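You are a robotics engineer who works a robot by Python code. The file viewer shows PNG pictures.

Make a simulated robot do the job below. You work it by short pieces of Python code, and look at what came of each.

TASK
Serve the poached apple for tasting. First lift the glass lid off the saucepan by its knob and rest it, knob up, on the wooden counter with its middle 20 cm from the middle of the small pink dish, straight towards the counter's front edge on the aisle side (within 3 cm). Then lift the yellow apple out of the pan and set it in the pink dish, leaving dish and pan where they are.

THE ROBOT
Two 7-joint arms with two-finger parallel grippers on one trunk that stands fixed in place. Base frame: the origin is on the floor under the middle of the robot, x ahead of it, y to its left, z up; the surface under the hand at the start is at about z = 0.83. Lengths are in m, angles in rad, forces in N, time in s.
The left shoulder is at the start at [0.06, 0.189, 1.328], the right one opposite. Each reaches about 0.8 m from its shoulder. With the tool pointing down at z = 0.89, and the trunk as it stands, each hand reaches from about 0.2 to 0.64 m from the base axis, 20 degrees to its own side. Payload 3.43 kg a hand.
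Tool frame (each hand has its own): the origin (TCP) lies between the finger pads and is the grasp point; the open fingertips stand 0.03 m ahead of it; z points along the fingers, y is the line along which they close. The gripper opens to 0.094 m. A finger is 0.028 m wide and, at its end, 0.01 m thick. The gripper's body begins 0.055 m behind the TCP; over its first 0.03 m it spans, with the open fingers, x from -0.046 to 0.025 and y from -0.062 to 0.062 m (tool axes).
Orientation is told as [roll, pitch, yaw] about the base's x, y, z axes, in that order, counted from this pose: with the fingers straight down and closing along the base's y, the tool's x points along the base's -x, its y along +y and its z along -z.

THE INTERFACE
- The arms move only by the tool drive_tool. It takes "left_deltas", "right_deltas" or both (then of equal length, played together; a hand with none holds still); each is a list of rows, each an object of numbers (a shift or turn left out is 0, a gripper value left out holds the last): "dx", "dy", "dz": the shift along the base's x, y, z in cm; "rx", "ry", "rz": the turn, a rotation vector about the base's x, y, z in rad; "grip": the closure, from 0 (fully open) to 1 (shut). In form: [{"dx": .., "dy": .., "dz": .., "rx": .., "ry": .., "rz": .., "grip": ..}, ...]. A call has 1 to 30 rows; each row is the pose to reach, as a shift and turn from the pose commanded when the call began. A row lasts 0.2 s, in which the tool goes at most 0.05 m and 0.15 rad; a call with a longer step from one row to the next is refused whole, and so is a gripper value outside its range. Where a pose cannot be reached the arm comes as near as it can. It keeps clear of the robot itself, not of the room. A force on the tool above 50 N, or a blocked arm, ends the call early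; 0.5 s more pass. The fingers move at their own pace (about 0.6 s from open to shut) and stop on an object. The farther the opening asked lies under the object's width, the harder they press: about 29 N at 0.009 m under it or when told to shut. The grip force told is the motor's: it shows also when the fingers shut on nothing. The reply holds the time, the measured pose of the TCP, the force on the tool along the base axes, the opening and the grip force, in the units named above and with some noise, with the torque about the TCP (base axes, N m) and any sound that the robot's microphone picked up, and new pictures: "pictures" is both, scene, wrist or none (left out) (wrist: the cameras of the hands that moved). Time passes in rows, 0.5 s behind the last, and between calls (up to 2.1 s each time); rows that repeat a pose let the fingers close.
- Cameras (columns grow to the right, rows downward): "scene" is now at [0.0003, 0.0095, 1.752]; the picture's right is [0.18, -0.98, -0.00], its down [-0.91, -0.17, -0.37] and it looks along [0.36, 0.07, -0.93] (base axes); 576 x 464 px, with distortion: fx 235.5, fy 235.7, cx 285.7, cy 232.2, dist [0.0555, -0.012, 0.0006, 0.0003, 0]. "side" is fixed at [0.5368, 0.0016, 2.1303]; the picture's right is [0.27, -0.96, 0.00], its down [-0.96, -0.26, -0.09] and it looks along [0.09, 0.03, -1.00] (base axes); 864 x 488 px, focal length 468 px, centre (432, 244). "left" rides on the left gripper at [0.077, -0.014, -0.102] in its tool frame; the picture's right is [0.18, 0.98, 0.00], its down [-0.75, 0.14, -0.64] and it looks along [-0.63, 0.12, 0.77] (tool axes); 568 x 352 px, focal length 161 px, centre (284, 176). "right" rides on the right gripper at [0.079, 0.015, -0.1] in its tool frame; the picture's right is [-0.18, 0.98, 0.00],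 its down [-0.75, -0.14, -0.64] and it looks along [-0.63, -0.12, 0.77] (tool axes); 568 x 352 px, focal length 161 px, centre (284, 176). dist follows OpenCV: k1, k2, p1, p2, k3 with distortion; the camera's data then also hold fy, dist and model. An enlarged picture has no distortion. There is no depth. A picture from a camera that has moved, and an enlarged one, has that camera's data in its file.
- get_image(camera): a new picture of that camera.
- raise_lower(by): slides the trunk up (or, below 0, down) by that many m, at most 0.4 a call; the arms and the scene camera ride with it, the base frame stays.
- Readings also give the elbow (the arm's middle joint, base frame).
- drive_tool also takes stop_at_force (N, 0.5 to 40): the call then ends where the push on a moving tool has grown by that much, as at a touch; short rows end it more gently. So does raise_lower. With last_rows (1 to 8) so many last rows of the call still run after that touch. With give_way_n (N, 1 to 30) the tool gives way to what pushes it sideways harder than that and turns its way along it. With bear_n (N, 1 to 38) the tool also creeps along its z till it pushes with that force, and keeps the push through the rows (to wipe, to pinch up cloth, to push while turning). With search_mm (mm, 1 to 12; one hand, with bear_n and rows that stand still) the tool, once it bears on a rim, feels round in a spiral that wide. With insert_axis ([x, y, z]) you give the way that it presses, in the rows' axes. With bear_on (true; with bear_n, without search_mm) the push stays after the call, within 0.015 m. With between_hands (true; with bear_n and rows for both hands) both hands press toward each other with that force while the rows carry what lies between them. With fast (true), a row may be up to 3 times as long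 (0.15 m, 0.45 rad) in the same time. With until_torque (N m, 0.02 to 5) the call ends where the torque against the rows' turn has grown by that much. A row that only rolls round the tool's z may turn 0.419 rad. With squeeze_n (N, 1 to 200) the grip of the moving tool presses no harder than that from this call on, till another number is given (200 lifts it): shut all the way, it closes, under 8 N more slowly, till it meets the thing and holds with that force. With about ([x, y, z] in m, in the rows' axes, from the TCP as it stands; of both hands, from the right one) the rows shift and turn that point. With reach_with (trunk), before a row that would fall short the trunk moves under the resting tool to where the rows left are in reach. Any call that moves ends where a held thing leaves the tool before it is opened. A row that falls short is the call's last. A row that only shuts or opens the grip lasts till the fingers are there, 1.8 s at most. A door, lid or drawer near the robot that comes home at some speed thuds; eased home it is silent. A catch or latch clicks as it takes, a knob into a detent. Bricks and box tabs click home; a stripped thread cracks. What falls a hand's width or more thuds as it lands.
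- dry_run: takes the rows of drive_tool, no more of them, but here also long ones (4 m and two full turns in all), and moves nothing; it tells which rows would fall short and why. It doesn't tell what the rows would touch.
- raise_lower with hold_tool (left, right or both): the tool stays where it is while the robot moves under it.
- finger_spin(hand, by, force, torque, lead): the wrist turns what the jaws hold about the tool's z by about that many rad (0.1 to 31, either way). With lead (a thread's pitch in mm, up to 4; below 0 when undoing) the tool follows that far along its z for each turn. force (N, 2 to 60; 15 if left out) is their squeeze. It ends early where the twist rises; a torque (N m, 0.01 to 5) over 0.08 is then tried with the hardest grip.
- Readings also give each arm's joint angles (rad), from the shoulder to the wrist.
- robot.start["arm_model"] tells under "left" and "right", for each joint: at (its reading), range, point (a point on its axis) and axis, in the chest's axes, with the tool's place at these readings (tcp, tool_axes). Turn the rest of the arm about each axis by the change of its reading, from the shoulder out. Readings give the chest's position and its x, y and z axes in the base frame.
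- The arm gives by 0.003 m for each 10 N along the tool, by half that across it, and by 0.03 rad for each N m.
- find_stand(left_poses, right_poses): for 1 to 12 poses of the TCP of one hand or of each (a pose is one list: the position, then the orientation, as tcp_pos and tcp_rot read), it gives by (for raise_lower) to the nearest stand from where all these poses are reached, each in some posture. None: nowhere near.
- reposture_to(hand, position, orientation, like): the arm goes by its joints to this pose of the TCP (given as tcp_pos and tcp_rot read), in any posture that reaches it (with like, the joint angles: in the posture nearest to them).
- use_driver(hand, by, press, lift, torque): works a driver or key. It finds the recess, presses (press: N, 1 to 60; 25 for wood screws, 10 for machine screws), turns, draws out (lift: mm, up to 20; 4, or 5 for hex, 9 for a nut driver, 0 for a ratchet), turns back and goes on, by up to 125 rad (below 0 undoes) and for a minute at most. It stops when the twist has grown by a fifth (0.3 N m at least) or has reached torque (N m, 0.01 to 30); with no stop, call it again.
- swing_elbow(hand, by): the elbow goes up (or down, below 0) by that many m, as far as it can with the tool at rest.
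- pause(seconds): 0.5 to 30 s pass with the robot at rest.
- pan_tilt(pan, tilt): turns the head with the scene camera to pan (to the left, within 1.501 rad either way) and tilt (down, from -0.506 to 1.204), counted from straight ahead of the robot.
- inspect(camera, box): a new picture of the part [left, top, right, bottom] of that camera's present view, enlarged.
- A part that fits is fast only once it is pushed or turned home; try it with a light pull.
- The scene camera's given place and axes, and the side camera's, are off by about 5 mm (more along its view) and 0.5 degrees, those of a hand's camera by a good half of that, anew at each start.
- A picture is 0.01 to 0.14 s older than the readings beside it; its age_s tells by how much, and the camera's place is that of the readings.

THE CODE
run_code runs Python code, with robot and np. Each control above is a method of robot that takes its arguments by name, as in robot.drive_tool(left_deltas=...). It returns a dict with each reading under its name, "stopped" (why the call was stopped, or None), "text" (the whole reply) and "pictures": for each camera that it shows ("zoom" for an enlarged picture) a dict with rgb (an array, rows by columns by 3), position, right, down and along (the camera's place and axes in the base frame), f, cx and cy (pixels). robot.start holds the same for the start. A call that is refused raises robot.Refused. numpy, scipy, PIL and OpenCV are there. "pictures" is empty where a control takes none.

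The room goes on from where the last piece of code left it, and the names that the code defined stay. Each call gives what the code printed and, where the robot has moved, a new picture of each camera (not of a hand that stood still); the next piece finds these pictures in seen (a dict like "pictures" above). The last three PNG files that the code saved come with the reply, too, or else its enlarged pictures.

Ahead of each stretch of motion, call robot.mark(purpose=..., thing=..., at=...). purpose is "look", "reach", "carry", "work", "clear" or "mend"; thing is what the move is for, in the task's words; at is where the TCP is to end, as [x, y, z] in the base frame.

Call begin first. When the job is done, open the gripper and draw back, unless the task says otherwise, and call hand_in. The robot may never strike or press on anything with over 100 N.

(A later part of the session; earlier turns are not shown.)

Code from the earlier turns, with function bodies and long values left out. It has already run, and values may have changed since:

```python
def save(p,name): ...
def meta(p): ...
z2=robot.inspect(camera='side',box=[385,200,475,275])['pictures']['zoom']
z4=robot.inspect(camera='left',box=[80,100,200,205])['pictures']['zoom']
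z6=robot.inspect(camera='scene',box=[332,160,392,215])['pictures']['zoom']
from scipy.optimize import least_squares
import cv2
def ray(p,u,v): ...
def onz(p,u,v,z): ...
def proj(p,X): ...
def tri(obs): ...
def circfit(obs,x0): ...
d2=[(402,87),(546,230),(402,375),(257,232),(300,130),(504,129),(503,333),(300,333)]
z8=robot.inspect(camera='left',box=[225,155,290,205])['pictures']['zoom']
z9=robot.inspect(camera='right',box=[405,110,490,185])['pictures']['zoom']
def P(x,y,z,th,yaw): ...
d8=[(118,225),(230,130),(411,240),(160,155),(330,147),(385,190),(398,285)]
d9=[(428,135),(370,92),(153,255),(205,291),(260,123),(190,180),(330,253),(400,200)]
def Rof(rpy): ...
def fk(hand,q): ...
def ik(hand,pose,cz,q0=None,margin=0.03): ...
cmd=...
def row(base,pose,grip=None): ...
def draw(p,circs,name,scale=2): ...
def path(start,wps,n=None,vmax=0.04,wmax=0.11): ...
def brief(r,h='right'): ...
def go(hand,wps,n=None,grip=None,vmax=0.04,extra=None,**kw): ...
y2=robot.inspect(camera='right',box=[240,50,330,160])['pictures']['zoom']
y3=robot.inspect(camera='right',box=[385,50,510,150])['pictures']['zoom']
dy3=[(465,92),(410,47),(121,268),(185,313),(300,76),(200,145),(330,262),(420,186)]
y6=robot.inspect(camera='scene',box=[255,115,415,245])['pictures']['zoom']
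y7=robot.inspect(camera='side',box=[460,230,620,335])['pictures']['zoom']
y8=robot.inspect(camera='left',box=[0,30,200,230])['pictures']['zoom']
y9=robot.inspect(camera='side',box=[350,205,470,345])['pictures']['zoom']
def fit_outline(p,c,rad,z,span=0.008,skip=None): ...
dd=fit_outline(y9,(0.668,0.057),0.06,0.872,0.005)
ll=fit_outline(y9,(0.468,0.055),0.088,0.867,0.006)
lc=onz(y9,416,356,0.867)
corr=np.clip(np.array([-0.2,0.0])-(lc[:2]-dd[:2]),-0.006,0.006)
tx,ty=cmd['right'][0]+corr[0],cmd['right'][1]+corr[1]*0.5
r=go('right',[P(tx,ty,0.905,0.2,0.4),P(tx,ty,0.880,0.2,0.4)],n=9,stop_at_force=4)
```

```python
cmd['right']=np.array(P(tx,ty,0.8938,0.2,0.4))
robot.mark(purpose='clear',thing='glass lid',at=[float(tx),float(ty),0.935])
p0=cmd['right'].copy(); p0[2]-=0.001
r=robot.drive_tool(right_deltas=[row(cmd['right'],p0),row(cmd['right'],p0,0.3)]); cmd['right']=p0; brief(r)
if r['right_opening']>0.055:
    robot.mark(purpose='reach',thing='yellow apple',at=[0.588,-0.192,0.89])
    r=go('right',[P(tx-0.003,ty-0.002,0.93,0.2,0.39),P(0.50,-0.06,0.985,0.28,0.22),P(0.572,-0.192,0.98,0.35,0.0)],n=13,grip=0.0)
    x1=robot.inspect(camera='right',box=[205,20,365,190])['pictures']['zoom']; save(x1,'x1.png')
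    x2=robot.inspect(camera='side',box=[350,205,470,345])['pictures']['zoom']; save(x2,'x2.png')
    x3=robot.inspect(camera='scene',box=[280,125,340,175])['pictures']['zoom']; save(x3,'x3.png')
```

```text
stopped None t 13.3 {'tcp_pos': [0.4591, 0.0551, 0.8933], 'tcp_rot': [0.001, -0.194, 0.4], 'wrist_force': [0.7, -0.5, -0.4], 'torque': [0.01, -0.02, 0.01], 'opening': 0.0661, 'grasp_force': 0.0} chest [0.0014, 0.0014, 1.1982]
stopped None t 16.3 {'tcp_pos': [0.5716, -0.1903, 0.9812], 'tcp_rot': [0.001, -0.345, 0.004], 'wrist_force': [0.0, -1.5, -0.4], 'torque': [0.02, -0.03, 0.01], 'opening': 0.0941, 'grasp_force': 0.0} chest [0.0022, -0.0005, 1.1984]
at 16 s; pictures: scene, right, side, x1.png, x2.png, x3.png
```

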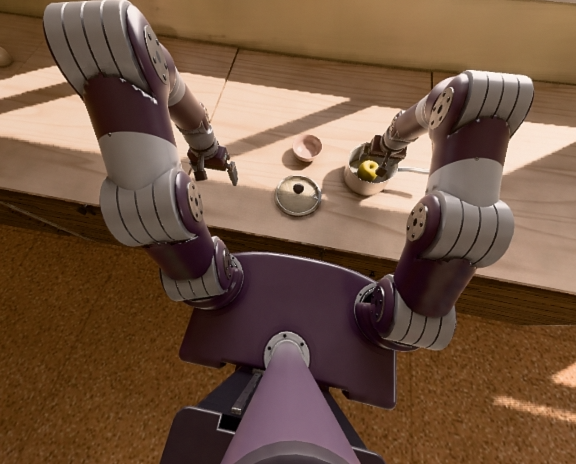

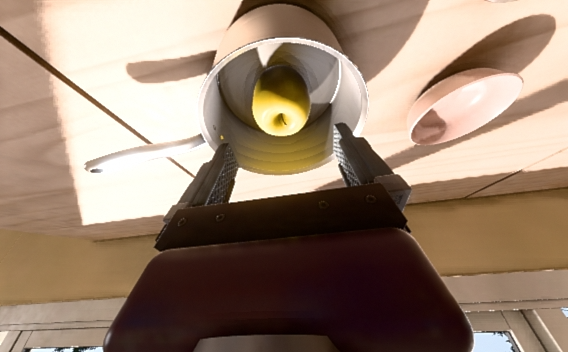

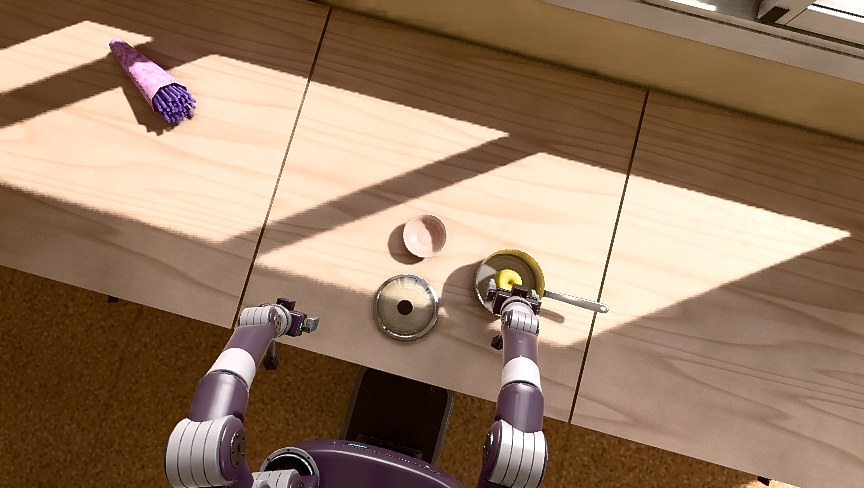

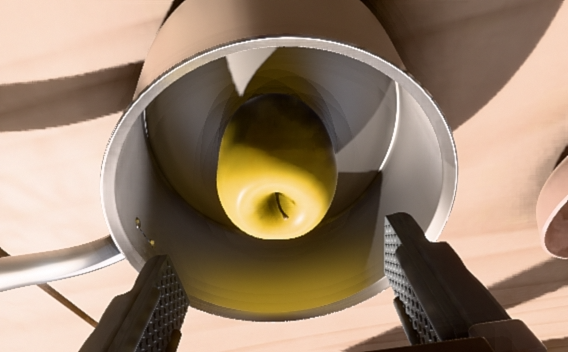

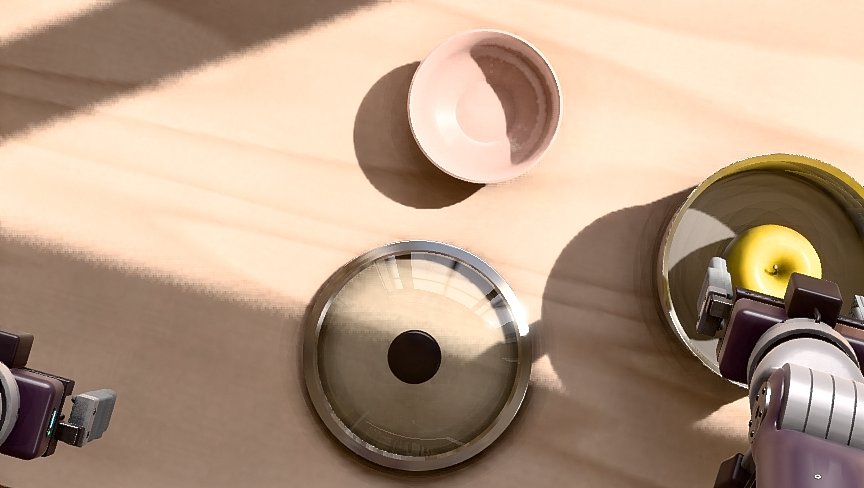

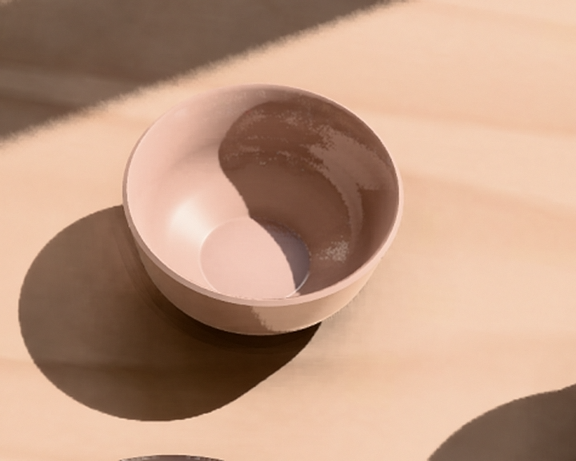

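```python
print('lid',onz(x2,414,356.5,0.878),onz(x2,417,355,0.836),'dish',dd)
sil=[(x1,[(217,172),(222,135),(240,105),(275,93),(305,100),(328,128),(337,172),(330,205),(310,230),(277,240),(245,232),(224,205)],0),
(y2,[(193,140),(200,95),(225,52),(272,33),(320,50),(350,95),(358,145),(345,195),(230,222),(203,185)],0),
(z6,[(255,170),(300,180),(330,210),(336,240),(325,272),(300,305),(179,262),(190,215),(215,183)],1),
(z4,[(274,183),(283,155),(300,142),(290,212),(320,228),(355,234),(385,222),(395,210)],2),
(y7,[(216,248),(347,248),(281,183),(281,313),(235,202),(328,202),(328,294),(235,294)],3)]
def ares(x):
    cx,cy,zw,Rm,ht,hb,nt,nb=x[:8]; off=np.r_[0,0,x[8:14]].reshape(4,2); out=[]
    for p,pts,k in sil:
        for u,v in pts:
            o,d=ray(p,u,v); t0=(np.array([cx,cy,zw])-o)@d
            X=o+np.outer(t0+np.linspace(-0.04,0.04,161),d)
            rr=np.hypot(X[:,0]-cx-off[k,0],X[:,1]-cy-off[k,1])/Rm; dz=X[:,2]-zw
            n=np.where(dz>0,nt,nb); h=np.where(dz>0,ht,hb)
            out.append((((rr**n+np.abs(dz/h)**n)**(1/n)).min()-1)*Rm)
    return np.r_[out,0.1*(x[8:14]-np.array([0.008,0,0,0,0.009,0.002])),0.3*(zw-hb-0.834),0.0005*(nt-2.6),0.0005*(nb-2.4)]
s=least_squares(ares,[0.593,-0.19,0.875,0.037,0.03,0.04,2.6,2.4,0.008,0,0,0,0.009,0.002],x_scale=[.01]*6+[1,1]+[.01]*6); print(np.round(s.x,4),np.std(s.fun))
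rp1=[(100,190),(458,175),(280,37),(275,321),(150,85),(410,78),(130,260)]
print('pan rim',circfit([(x1,rp1),(y7,[(293,89),(454,250),(295,410),(135,250)])],[0.6,-0.19,0.92,0.09]))
for z in [0.912,0.916,0.92]:
    q=np.array([onz(x1,u,v,z) for u,v in rp1]); print(z,least_squares(lambda x:np.hypot(q[:,0]-x[0],q[:,1]-x[1])-x[2],[0.6,-0.19,0.09]).x)
dx3=[(123,192),(403,195),(265,84),(265,305),(160,120),(365,120),(165,272),(365,270)]
for z in [0.865,0.87,0.875,0.88]:
    q=np.array([onz(x3,u,v,z) for u,v in dx3]); q3=np.array([onz(y3,u,v,z) for u,v in dy3])
    print(z,least_squares(lambda x:np.hypot(q[:,0]-x[0],q[:,1]-x[1])-x[2],[0.66,0.05,0.06]).x,least_squares(lambda x:np.hypot(q3[:,0]-x[0],q3[:,1]-x[1])-x[2],[0.66,0.05,0.06]).x)
for z in [0.833,0.837]: print('floor',onz(x3,255,258,z),np.linalg.norm(onz(x3,200,258,z)-onz(x3,310,258,z))/2)
x4=robot.inspect(camera='right',box=[395,55,535,160])['pictures']['zoom']; save(x4,'x4.png')
x5=robot.inspect(camera='scene',box=[268,125,400,225])['pictures']['zoom']; save(x5,'x5.png')
```

```text
lid [0.46971632 0.05796116 0.878     ] [0.46922223 0.05789174 0.836     ] dish [0.669  0.0581 0.0594]
[ 5.9400e-01 -1.9110e-01  8.5540e-01  3.6800e-02  3.9500e-02  2.3000e-02
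  3.8726e+00  3.7593e+00  1.0400e-02 -4.6000e-03  2.5000e-03 -1.7000e-03
  1.0500e-02 -5.0000e-04] 0.0005385625635108089
pan rim (array([ 0.60150228, -0.19190536,  0.91053143,  0.0909915 ]), array([ 0.0021,  0.0011,  0.0008,  0.    ,  0.0015,  0.0006,  0.0004,
        0.0006, -0.0018, -0.0037, -0.0018]))
0.912 [ 0.59937244 -0.19199043  0.09070877]
0.916 [ 0.59538787 -0.19154886  0.08805452]
0.92 [ 0.59140331 -0.1911073   0.08540028]
0.865 [0.68106266 0.05096268 0.0602888 ] [0.6674072  0.06187392 0.06139369]
0.87 [0.67657036 0.05069831 0.05989096] [0.66361511 0.05685768 0.06010607]
0.875 [0.67207807 0.05043394 0.05949312] [0.65982301 0.05184145 0.05881845]
0.88 [0.66758577 0.05016958 0.05909528] [0.65603091 0.04682522 0.05753083]
floor [0.67248323 0.05053013 0.833     ] 0.024477456338179666
floor [0.66907848 0.0503294  0.837     ] 0.024353472768022997
at 16 s; pictures: x4.png, x5.png
```

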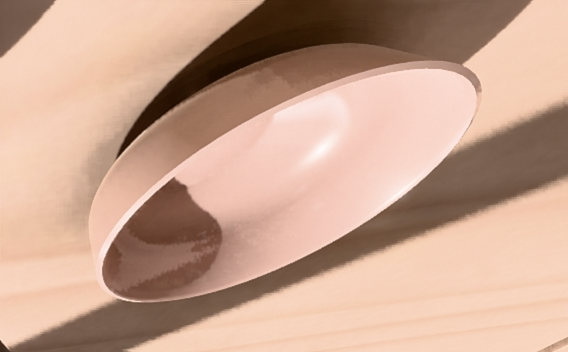

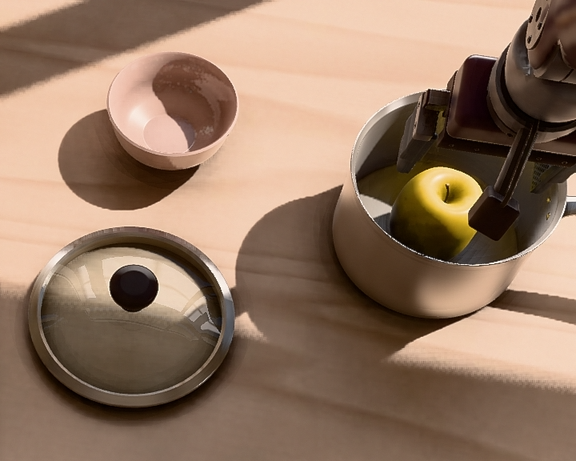

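```python
dx4=[(482,95),(440,61),(98,272),(135,303),(300,91),(185,157),(300,260),(410,190)]
rims=[(x4,dx4,0),(y3,dy3,0),(z9,d9,0),(x3,dx3,1),(z8,d8,2),(z2,d2,3)]
walls=[(x4,[(89,230),(95,195),(120,152),(170,110),(230,74),(290,51),(345,43),(390,49)],0),(x3,[(140,268),(175,307),(215,328),(265,335),(320,322),(360,293)],1),(z8,[(175,127),(215,105),(262,98),(320,110),(365,138),(392,178)],2),(z9,[(136,215),(150,168),(190,125),(240,97),(300,83)],0)]
def dprof(z,x): 
    H=x[2]-0.83; t=np.clip((z-0.83)/H,0,1); return x[4]+(x[3]-x[4])*(1-(1-t)**x[5])**(1/x[6])
def dres(x):
    off=np.r_[0,0,x[7:13]].reshape(4,2); out=[]
    for p,pts,k in rims:
        for u,v in pts:
            q=onz(p,u,v,x[2]); out.append(np.hypot(q[0]-x[0]-off[k,0],q[1]-x[1]-off[k,1])-x[3])
    for p,pts,k in walls:
        for u,v in pts:
            o,d=ray(p,u,v); zs=np.linspace(0.83,x[2],120); X=o+np.outer((zs-o[2])/d[2],d)
            out.append((np.hypot(X[:,0]-x[0]-off[k,0],X[:,1]-x[1]-off[k,1])-dprof(zs,x)).min())
    return np.r_[out,1.0*(x[7:13]-np.array([0.0104,-0.0046,0.001,-0.001,0.0095,0.001])),0.1*(x[4]-0.027),0.0005*(x[5]-2),0.0005*(x[6]-2)]
s2=least_squares(dres,[0.66,0.054,0.873,0.06,0.027,2,2,0.01,-0.004,0,0,0.009,0.001],x_scale=[.01]*5+[1,1]+[.01]*6,loss='soft_l1',f_scale=0.002); print(np.round(s2.x,4),np.std(s2.fun))
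for z in np.arange(0.84,0.876,0.005): print(round(z,3),round(float(dprof(z,s2.x)),4))
```

```text
[ 6.6170e-01  5.3900e-02  8.7250e-01  5.9700e-02  2.6300e-02  1.5183e+00
  2.9732e+00  1.2200e-02 -3.3000e-03  5.1000e-03 -9.0000e-04  8.5000e-03
  2.8000e-03] 0.001509418474202367
0.84 0.0494
0.845 0.0525
0.85 0.0548
0.855 0.0565
0.86 0.0579
0.865 0.0589
0.87 0.0596
0.875 0.0597
at 16 s; pictures: none, as the robot has not moved
```

```python
robot.mark(purpose='reach',thing='yellow apple',at=[0.587,-0.191,0.889])
r=go('right',[P(0.583,-0.1925,0.93,0.35,0),P(0.587,-0.1925,0.888,0.35,0)],n=6,grip=0.0,extra=[0.0,1.0],squeeze_n=12)
w1=robot.inspect(camera='right',box=[190,50,380,210])['pictures']['zoom']; save(w1,'w1.png')
w2=robot.inspect(camera='scene',box=[335,125,415,200])['pictures']['zoom']; save(w2,'w2.png')
```

```text
stopped None t 19.5 {'tcp_pos': [0.5845, -0.1903, 0.8884], 'tcp_rot': [-0.004, -0.353, 0.001], 'wrist_force': [-0.1, -0.3, 0.0], 'torque': [-0.05, 0.02, 0.0], 'opening': 0.0737, 'grasp_force': 10.8} chest [0.0023, -0.0002, 1.1984]
at 20 s; pictures: scene, right, side, w1.png, w2.png
```

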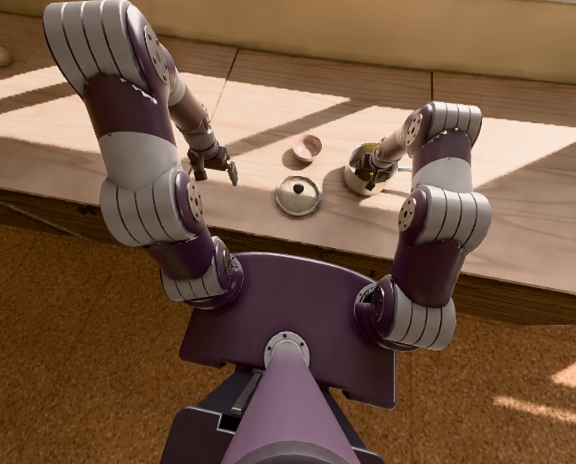

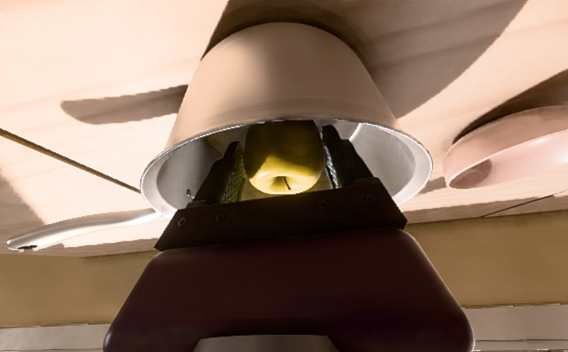

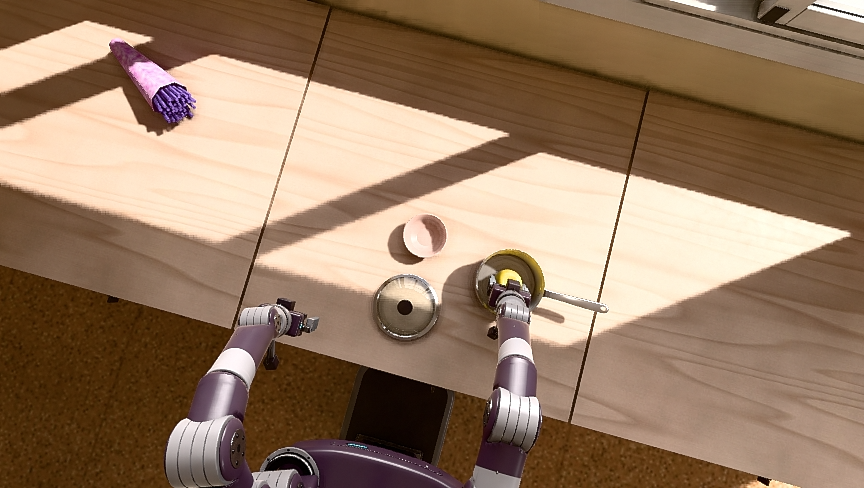

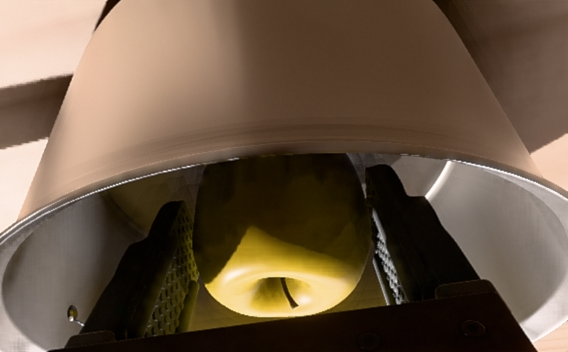

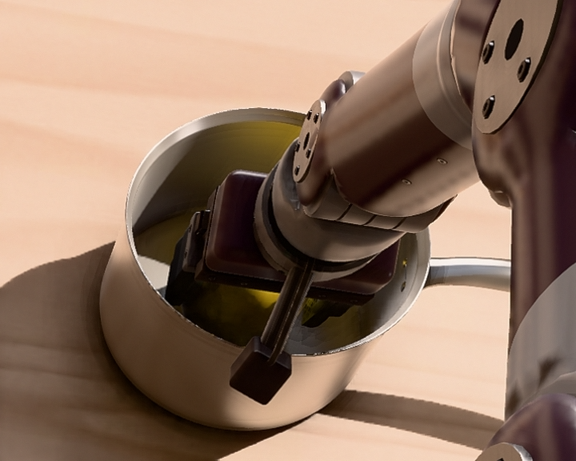

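```python
wps=[P(0.586,-0.1925,0.955,0.35,0),P(0.592,-0.165,0.998,0.35,0.04),P(0.636,-0.015,0.985,0.36,0.29),P(0.652,0.049,0.925,0.37,0.38)]
ps=path(cmd['right'],wps,17)
t=robot.dry_run(right_deltas=[row(cmd['right'],p) for p in list(ps)+[P(0.654,0.05,0.88,0.37,0.38)]])['text']; print(t)
if 'every row is in reach' in t:
    robot.mark(purpose='carry',thing='yellow apple',at=[0.652,0.05,0.889])
    r=go('right',wps,n=17)
    w3=robot.inspect(camera='right',box=[190,20,380,210])['pictures']['zoom']; save(w3,'w3.png')
    w4=robot.inspect(camera='side',box=[385,200,475,275])['pictures']['zoom']; save(w4,'w4.png')
    w5=robot.inspect(camera='scene',box=[275,115,345,180])['pictures']['zoom']; save(w5,'w5.png')
```

```text
every row is in reach
stopped None t 24.1 {'tcp_pos': [0.6508, 0.0507, 0.9261], 'tcp_rot': [-0.002, -0.367, 0.382], 'wrist_force': [-1.0, -0.5, -2.2], 'torque': [-0.02, 0.03, 0.01], 'opening': 0.0737, 'grasp_force': 10.8} chest [0.003, 0.0018, 1.1986]
at 24 s; pictures: scene, right, side, w3.png, w4.png, w5.png
```

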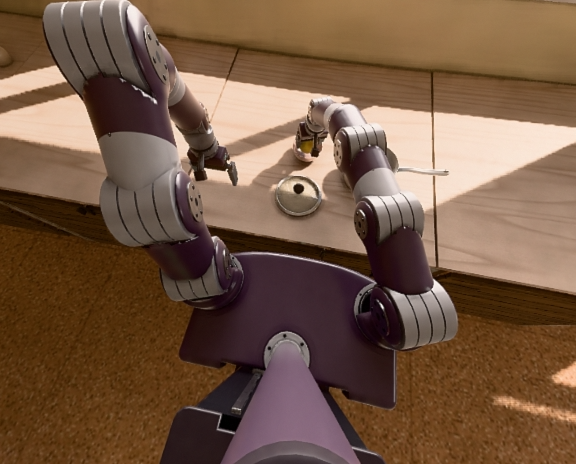

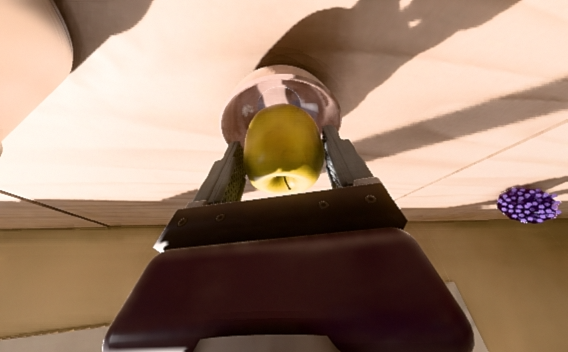

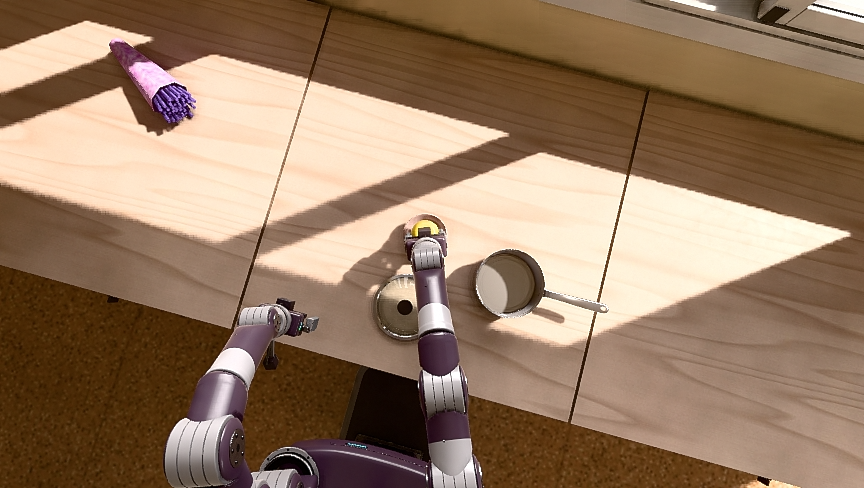

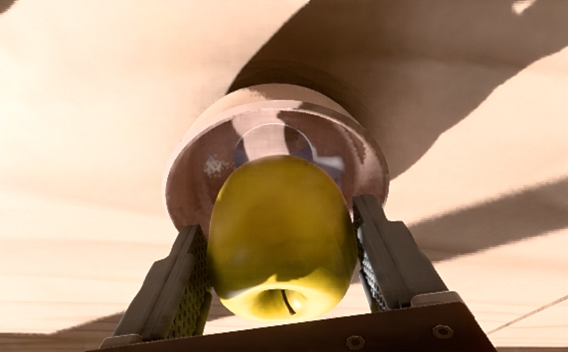

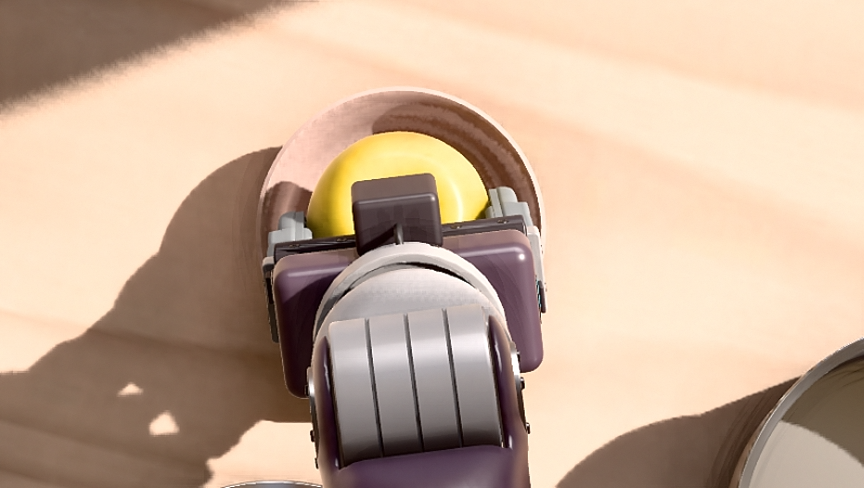

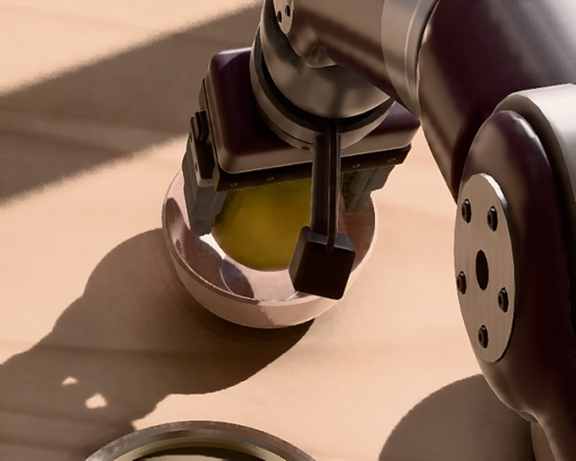

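```python
def c2(q,x0): return np.round(least_squares(lambda x:np.hypot(q[:,0]-x[0],q[:,1]-x[1])-x[2],x0).x,4)
qa=np.array([onz(w4,u,v,0.905) for u,v in [(307,222),(320,178),(350,145),(398,131),(440,141),(470,163),(488,195)]])
print('apple side',c2(qa,[0.67,0.055,0.037]),'dish side',dd)
qd=np.array([onz(w3,u,v,0.8725) for u,v in [(166,200),(176,158),(215,118),(275,100),(335,112),(375,145),(389,185)]])
print('dish hand',c2(qd,[0.66,0.055,0.06]))
print('apple by tcp',np.array(r['right_tcp_pos'][:2])+0.0105*np.array([np.cos(.38),np.sin(.38)]))
```

```text
apple side [0.6692 0.0572 0.0375] dish side [0.669  0.0581 0.0594]
dish hand [0.6632 0.0544 0.0586]
apple by tcp [0.66055098 0.05459466]
at 24 s; pictures: none, as the robot has not moved
```

```python
robot.mark(purpose='carry',thing='yellow apple',at=[0.652,0.051,0.888])
r=go('right',[P(0.6525,0.0493,0.878,0.37,0.38)],n=10,stop_at_force=3)
w6=robot.inspect(camera='right',box=[190,50,380,210])['pictures']['zoom']; save(w6,'w6.png')
w7=robot.inspect(camera='scene',box=[275,115,345,180])['pictures']['zoom']; save(w7,'w7.png')
```

```text
stopped stopped in row 9 (right hand): the force on the tool changed by as much as was asked; the commanded pose now lies on the row's line, as far along as the tool got t 26.4 {'tcp_pos': [0.651, 0.0497, 0.8938], 'tcp_rot': [-0.004, -0.364, 0.383], 'wrist_force': [0.1, -1.1, -2.0], 'torque': [-0.05, -0.01, -0.03], 'opening': 0.0736, 'grasp_force': 10.5} chest [0.0033, 0.0018, 1.1985]
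at 26 s; pictures: scene, right, side, w6.png, w7.png
```

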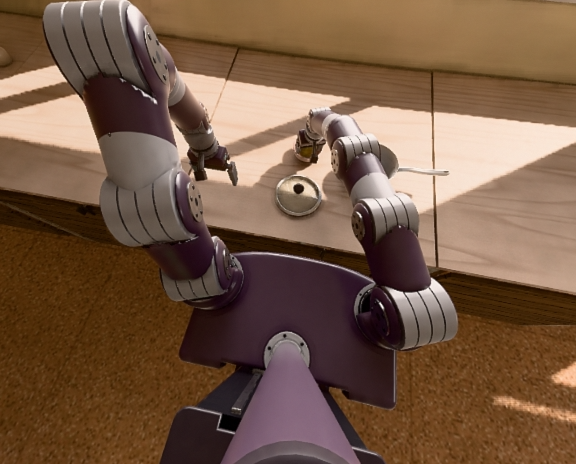

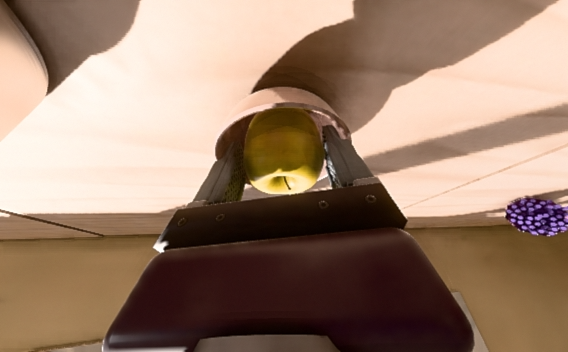

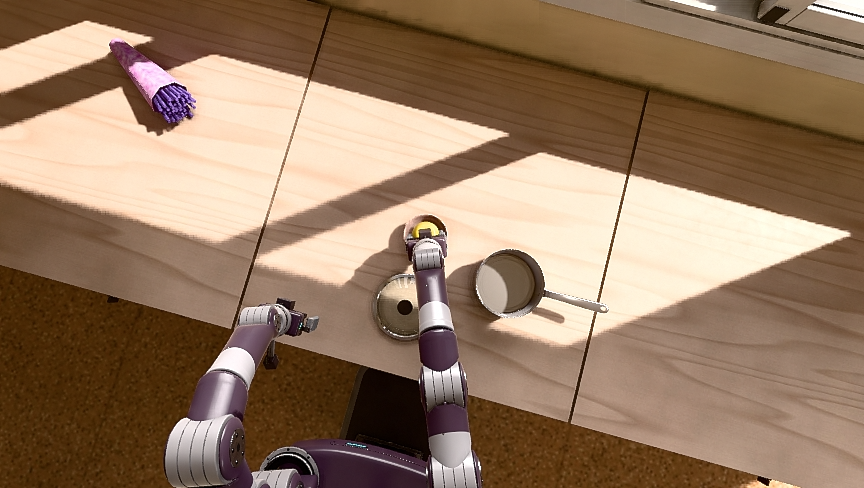

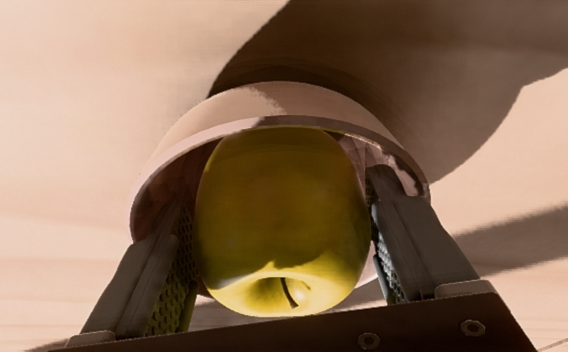

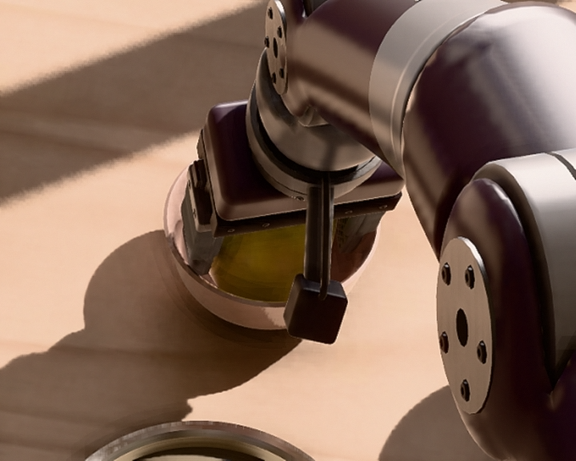

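```python
cmd['right']=np.array(P(0.6523,0.0492,0.893,0.37,0.38))
robot.mark(purpose='clear',thing='yellow apple',at=[0.59,0.0,1.03])
p0=cmd['right'].copy(); p0[2]-=0.0015
r=robot.drive_tool(right_deltas=[row(cmd['right'],p0),row(cmd['right'],p0,0.14)]); cmd['right']=p0; brief(r)
if r['right_opening']>0.078 and r['right_grasp_force']<3 and not r['stopped']:
    ps=path(cmd['right'],[P(0.645,0.046,0.935,0.37,0.38),P(0.56,-0.04,1.04,0.3,0.28)],8)
    rows=[row(cmd['right'],p,0.14 if p[2]<0.935 else 0.0) for p in ps]
    r=robot.drive_tool(right_deltas=rows); cmd['right']=ps[-1]; brief(r)
    v1=robot.inspect(camera='side',box=[350,205,470,345])['pictures']['zoom']; save(v1,'v1.png')
    v2=robot.inspect(camera='scene',box=[268,125,400,225])['pictures']['zoom']; save(v2,'v2.png')
    v3=robot.inspect(camera='side',box=[460,230,620,335])['pictures']['zoom']; save(v3,'v3.png')
```

```text
stopped None t 27.1 {'tcp_pos': [0.6513, 0.0498, 0.8937], 'tcp_rot': [-0.003, -0.365, 0.384], 'wrist_force': [-0.8, 0.9, 0.3], 'torque': [0.03, 0.05, 0.0], 'opening': 0.0778, 'grasp_force': 0.0} chest [0.0026, 0.0019, 1.1987]
at 27 s; pictures: scene, right, side
```

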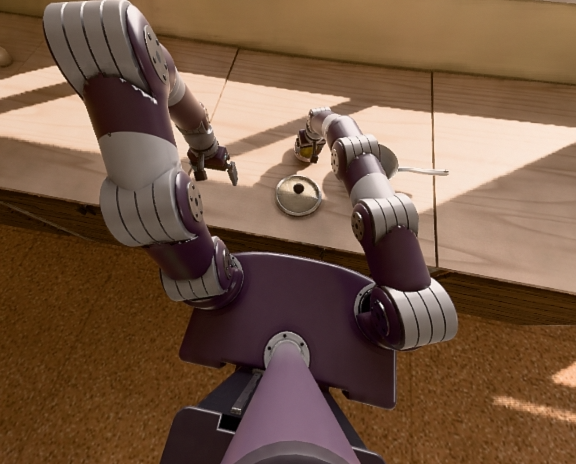

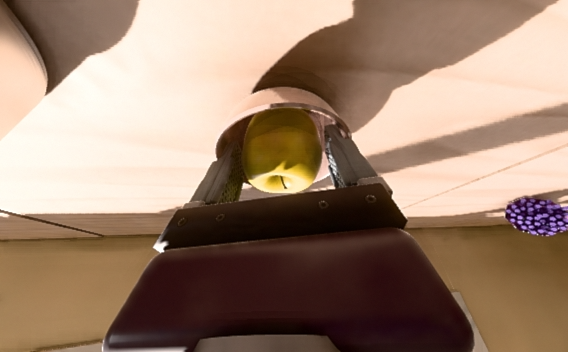

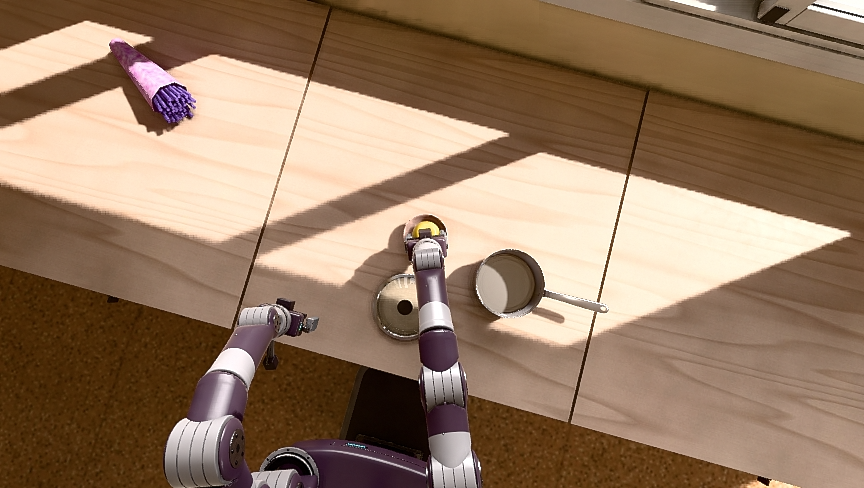

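```python
robot.mark(purpose='clear',thing='yellow apple',at=[0.56,-0.04,1.04])
ps=path(cmd['right'],[P(0.647,0.047,0.935,0.37,0.38),P(0.56,-0.04,1.04,0.3,0.28)],9)
rows=[row(cmd['right'],p,0.11 if p[2]<0.925 else 0.0) for p in ps]
r=robot.drive_tool(right_deltas=rows); cmd['right']=ps[-1]; brief(r)
v1=robot.inspect(camera='side',box=[350,205,470,345])['pictures']['zoom']; save(v1,'v1.png')
v2=robot.inspect(camera='scene',box=[268,125,400,225])['pictures']['zoom']; save(v2,'v2.png')
v3=robot.inspect(camera='side',box=[460,230,620,335])['pictures']['zoom']; save(v3,'v3.png')
```

```text
stopped None t 29.4 {'tcp_pos': [0.5583, -0.0383, 1.0388], 'tcp_rot': [0.002, -0.301, 0.283], 'wrist_force': [0.5, 0.3, -3.5], 'torque': [-0.04, 0.06, 0.02], 'opening': 0.0814, 'grasp_force': 0.1} chest [0.0023, 0.0007, 1.1979]
at 31 s; pictures: scene, right, side, v1.png, v2.png, v3.png
```

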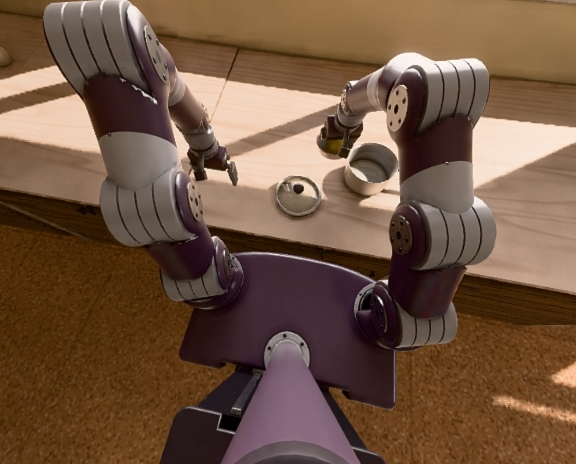

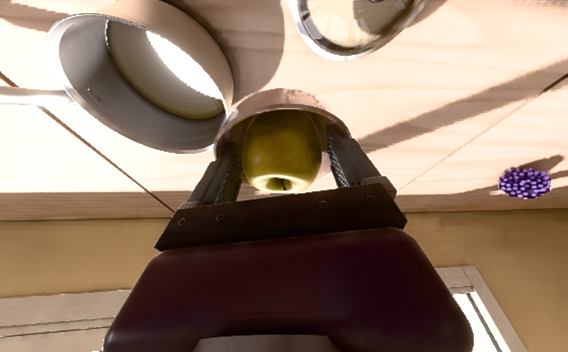

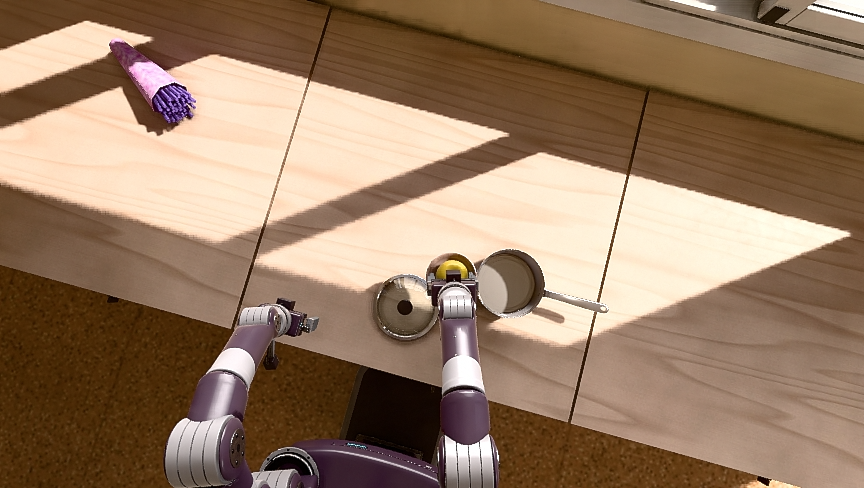

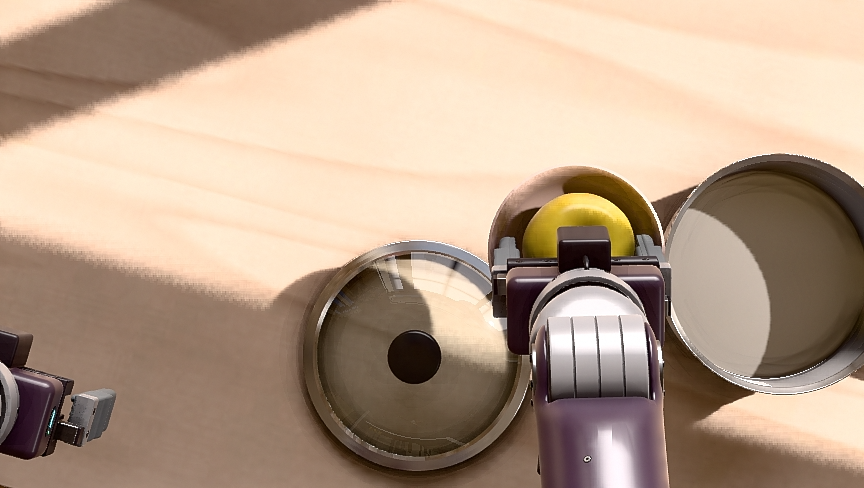

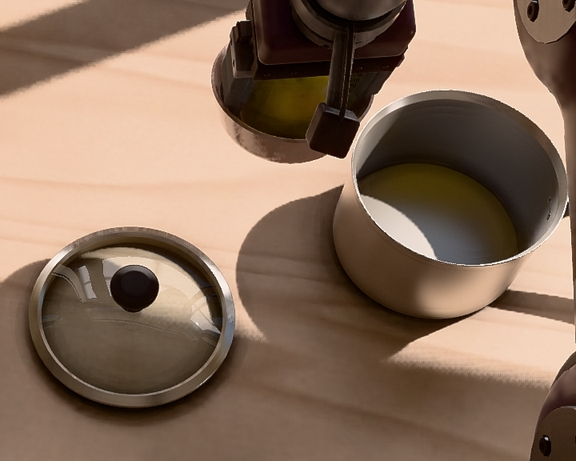

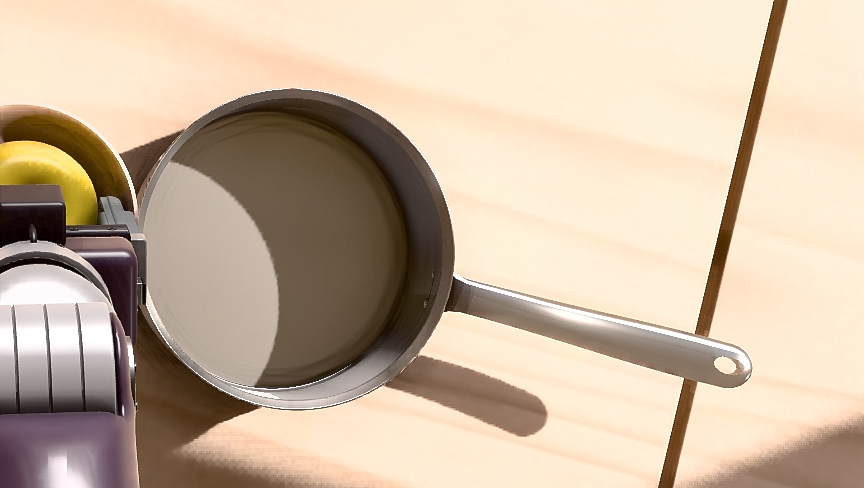

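```python
robot.mark(purpose='mend',thing='pink dish',at=[0.651,0.050,0.894])
r=go('right',[P(0.635,0.033,0.955,0.36,0.365),P(0.6523,0.0492,0.903,0.37,0.38)],n=14)
u1=robot.inspect(camera='side',box=[385,200,475,275])['pictures']['zoom']; save(u1,'u1.png')
u2=robot.inspect(camera='right',box=[190,50,380,210])['pictures']['zoom']; save(u2,'u2.png')
u3=robot.inspect(camera='scene',box=[275,115,345,180])['pictures']['zoom']; save(u3,'u3.png')
```

```text
stopped None t 34.5 {'tcp_pos': [0.6504, 0.05, 0.9018], 'tcp_rot': [-0.001, -0.361, 0.376], 'wrist_force': [0.5, 0.2, -3.5], 'torque': [-0.08, 0.04, -0.01], 'opening': 0.0817, 'grasp_force': 0.1} chest [0.0031, 0.0007, 1.1987]
at 36 s; pictures: scene, right, side, u1.png, u2.png, u3.png
```

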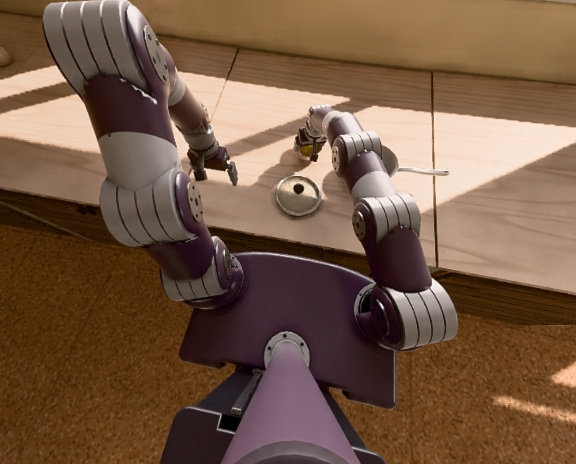

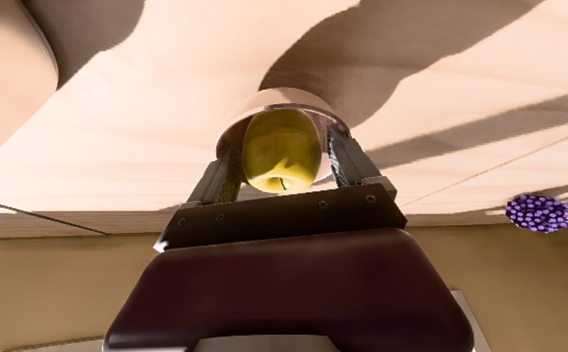

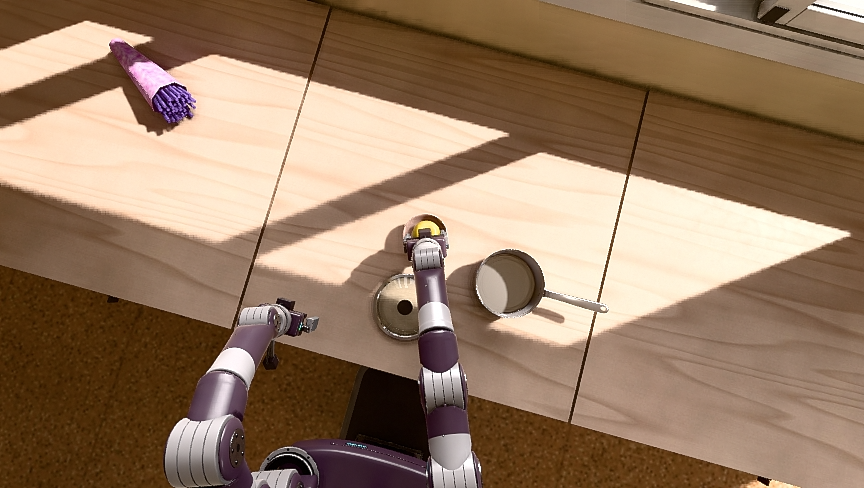

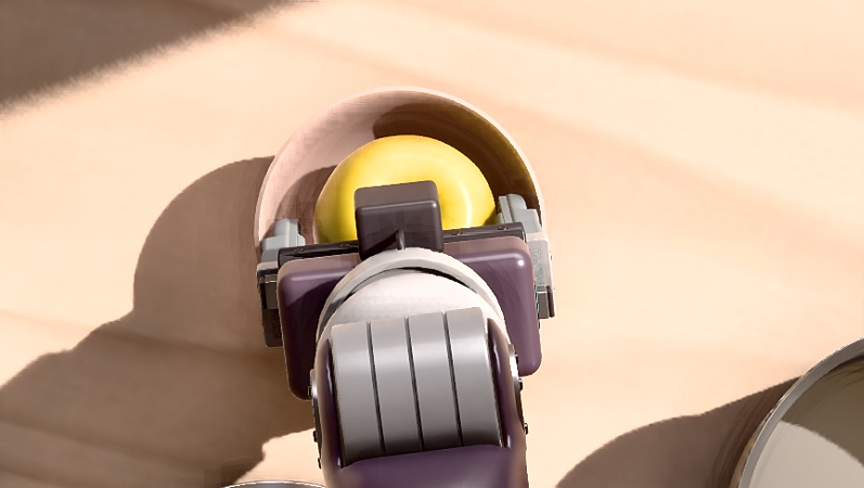

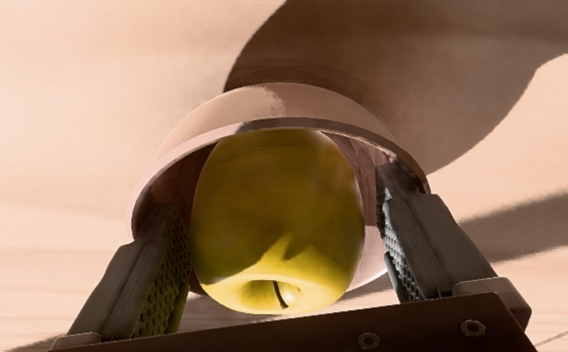

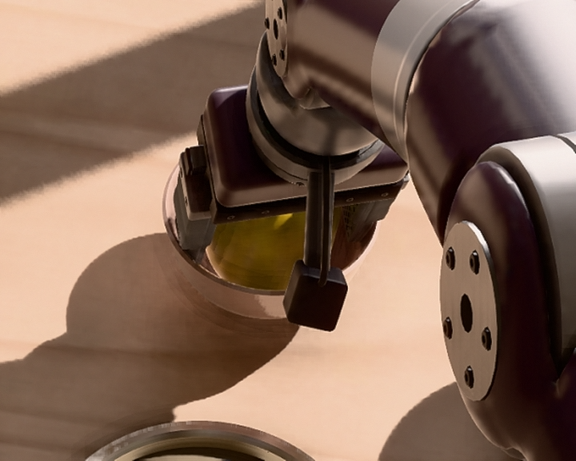

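```python
robot.mark(purpose='mend',thing='pink dish',at=[0.651,0.050,0.894])
r=go('right',[P(0.6528,0.049,0.887,0.37,0.38)],n=5,stop_at_force=4)
if r['stopped']:
    cmd['right']=np.array(P(0.6526,0.0491,r['right_tcp_pos'][2],0.37,0.38))
    p0=cmd['right'].copy(); p0[2]-=0.001
    r=robot.drive_tool(right_deltas=[row(cmd['right'],p0),row(cmd['right'],p0,0.197),row(cmd['right'],p0,0.197)]); cmd['right']=p0; brief(r)
u1=robot.inspect(camera='side',box=[385,200,475,275])['pictures']['zoom']; save(u1,'u1.png')
u2=robot.inspect(camera='right',box=[190,50,380,210])['pictures']['zoom']; save(u2,'u2.png')
u3=robot.inspect(camera='scene',box=[275,115,345,180])['pictures']['zoom']; save(u3,'u3.png')
```

```text
stopped stopped in row 5 (right hand): the force on the tool changed by as much as was asked; the commanded pose now lies on the row's line, as far along as the tool got t 37.8 {'tcp_pos': [0.6525, 0.0513, 0.8938], 'tcp_rot': [-0.002, -0.372, 0.375], 'wrist_force': [0.0, 0.3, -0.5], 'torque': [0.02, -0.01, 0.01], 'opening': 0.0819, 'grasp_force': 0.0} chest [0.0019, 0.0016, 1.1986]
stopped None t 38.9 {'tcp_pos': [0.652, 0.051, 0.8941], 'tcp_rot': [-0.004, -0.374, 0.379], 'wrist_force': [2.0, 0.4, 3.0], 'torque': [-0.04, -0.1, 0.03], 'opening': 0.0747, 'grasp_force': 0.3} chest [0.002, 0.0016, 1.1987]
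at 39 s; pictures: scene, right, side, u1.png, u2.png, u3.png
```

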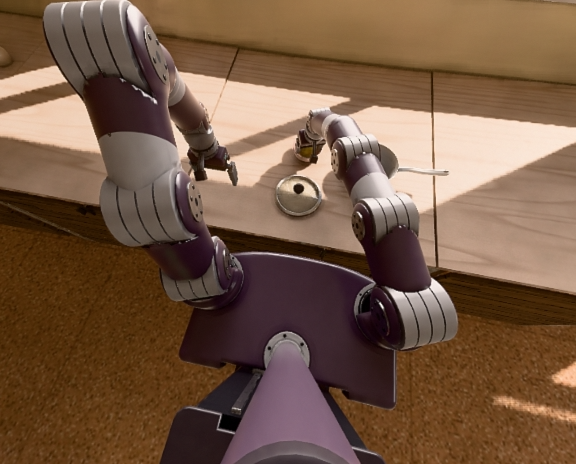

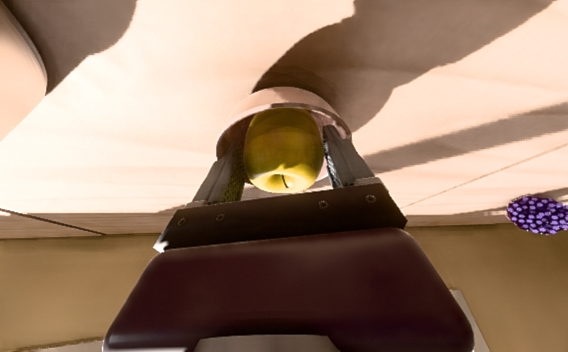

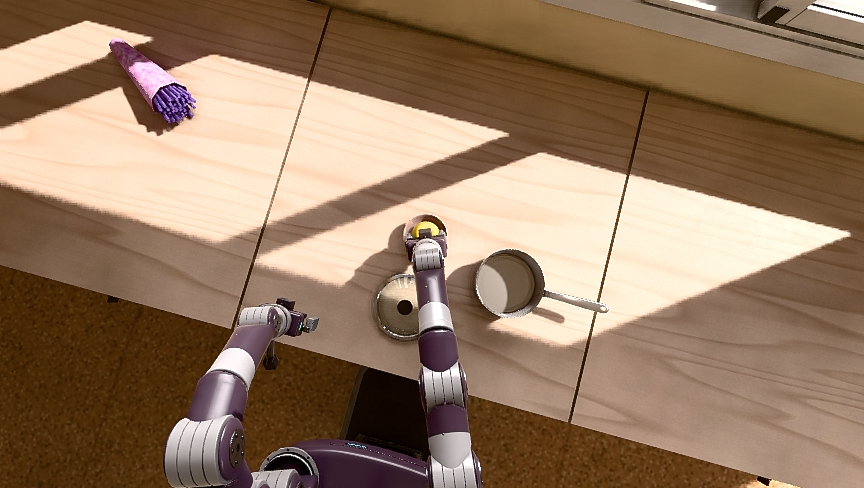

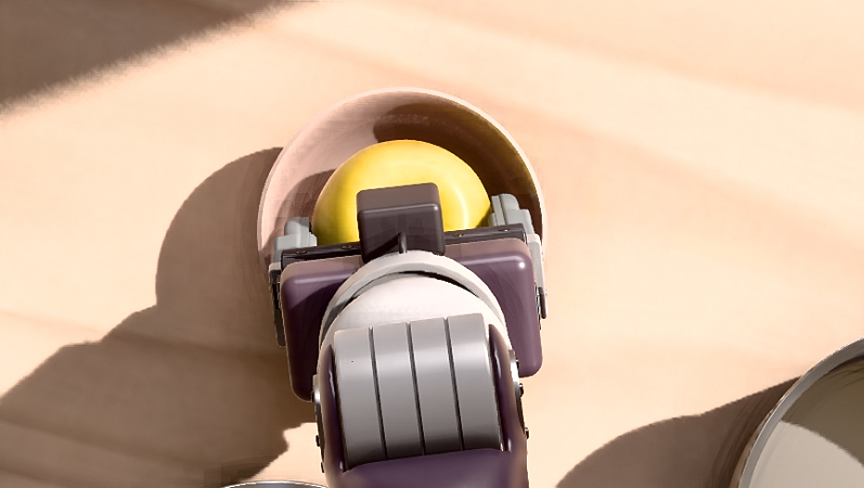

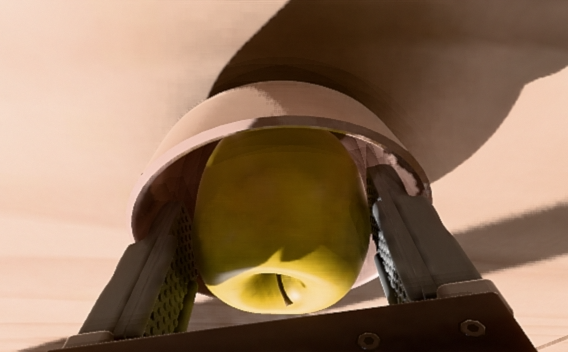

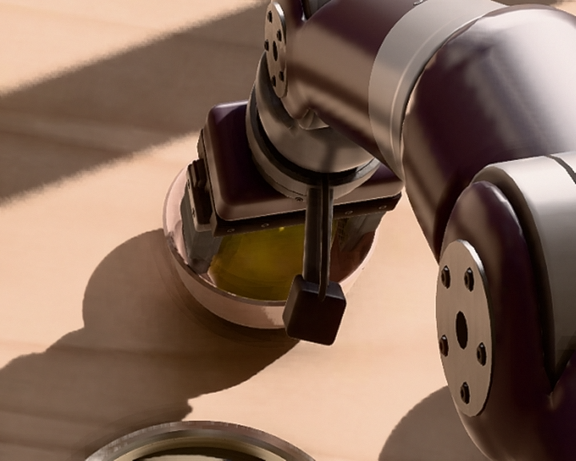

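```python
robot.mark(purpose='clear',thing='yellow apple',at=[0.651,0.050,0.915])
p=cmd['right'].copy(); p[2]+=0.022; p[0]-=0.001
r=go('right',[p],n=4)
u2=robot.inspect(camera='right',box=[190,30,380,210])['pictures']['zoom']; save(u2,'u2.png')
u3=robot.inspect(camera='scene',box=[275,115,345,180])['pictures']['zoom']; save(u3,'u3.png')
```

```text
stopped None t 40.2 {'tcp_pos': [0.6521, 0.0506, 0.9144], 'tcp_rot': [-0.003, -0.37, 0.379], 'wrist_force': [-0.1, 0.9, 0.0], 'torque': [0.04, 0.04, 0.0], 'opening': 0.0745, 'grasp_force': 0.1} chest [0.002, 0.0016, 1.1986]
at 40 s; pictures: scene, right, side, u2.png, u3.png
```

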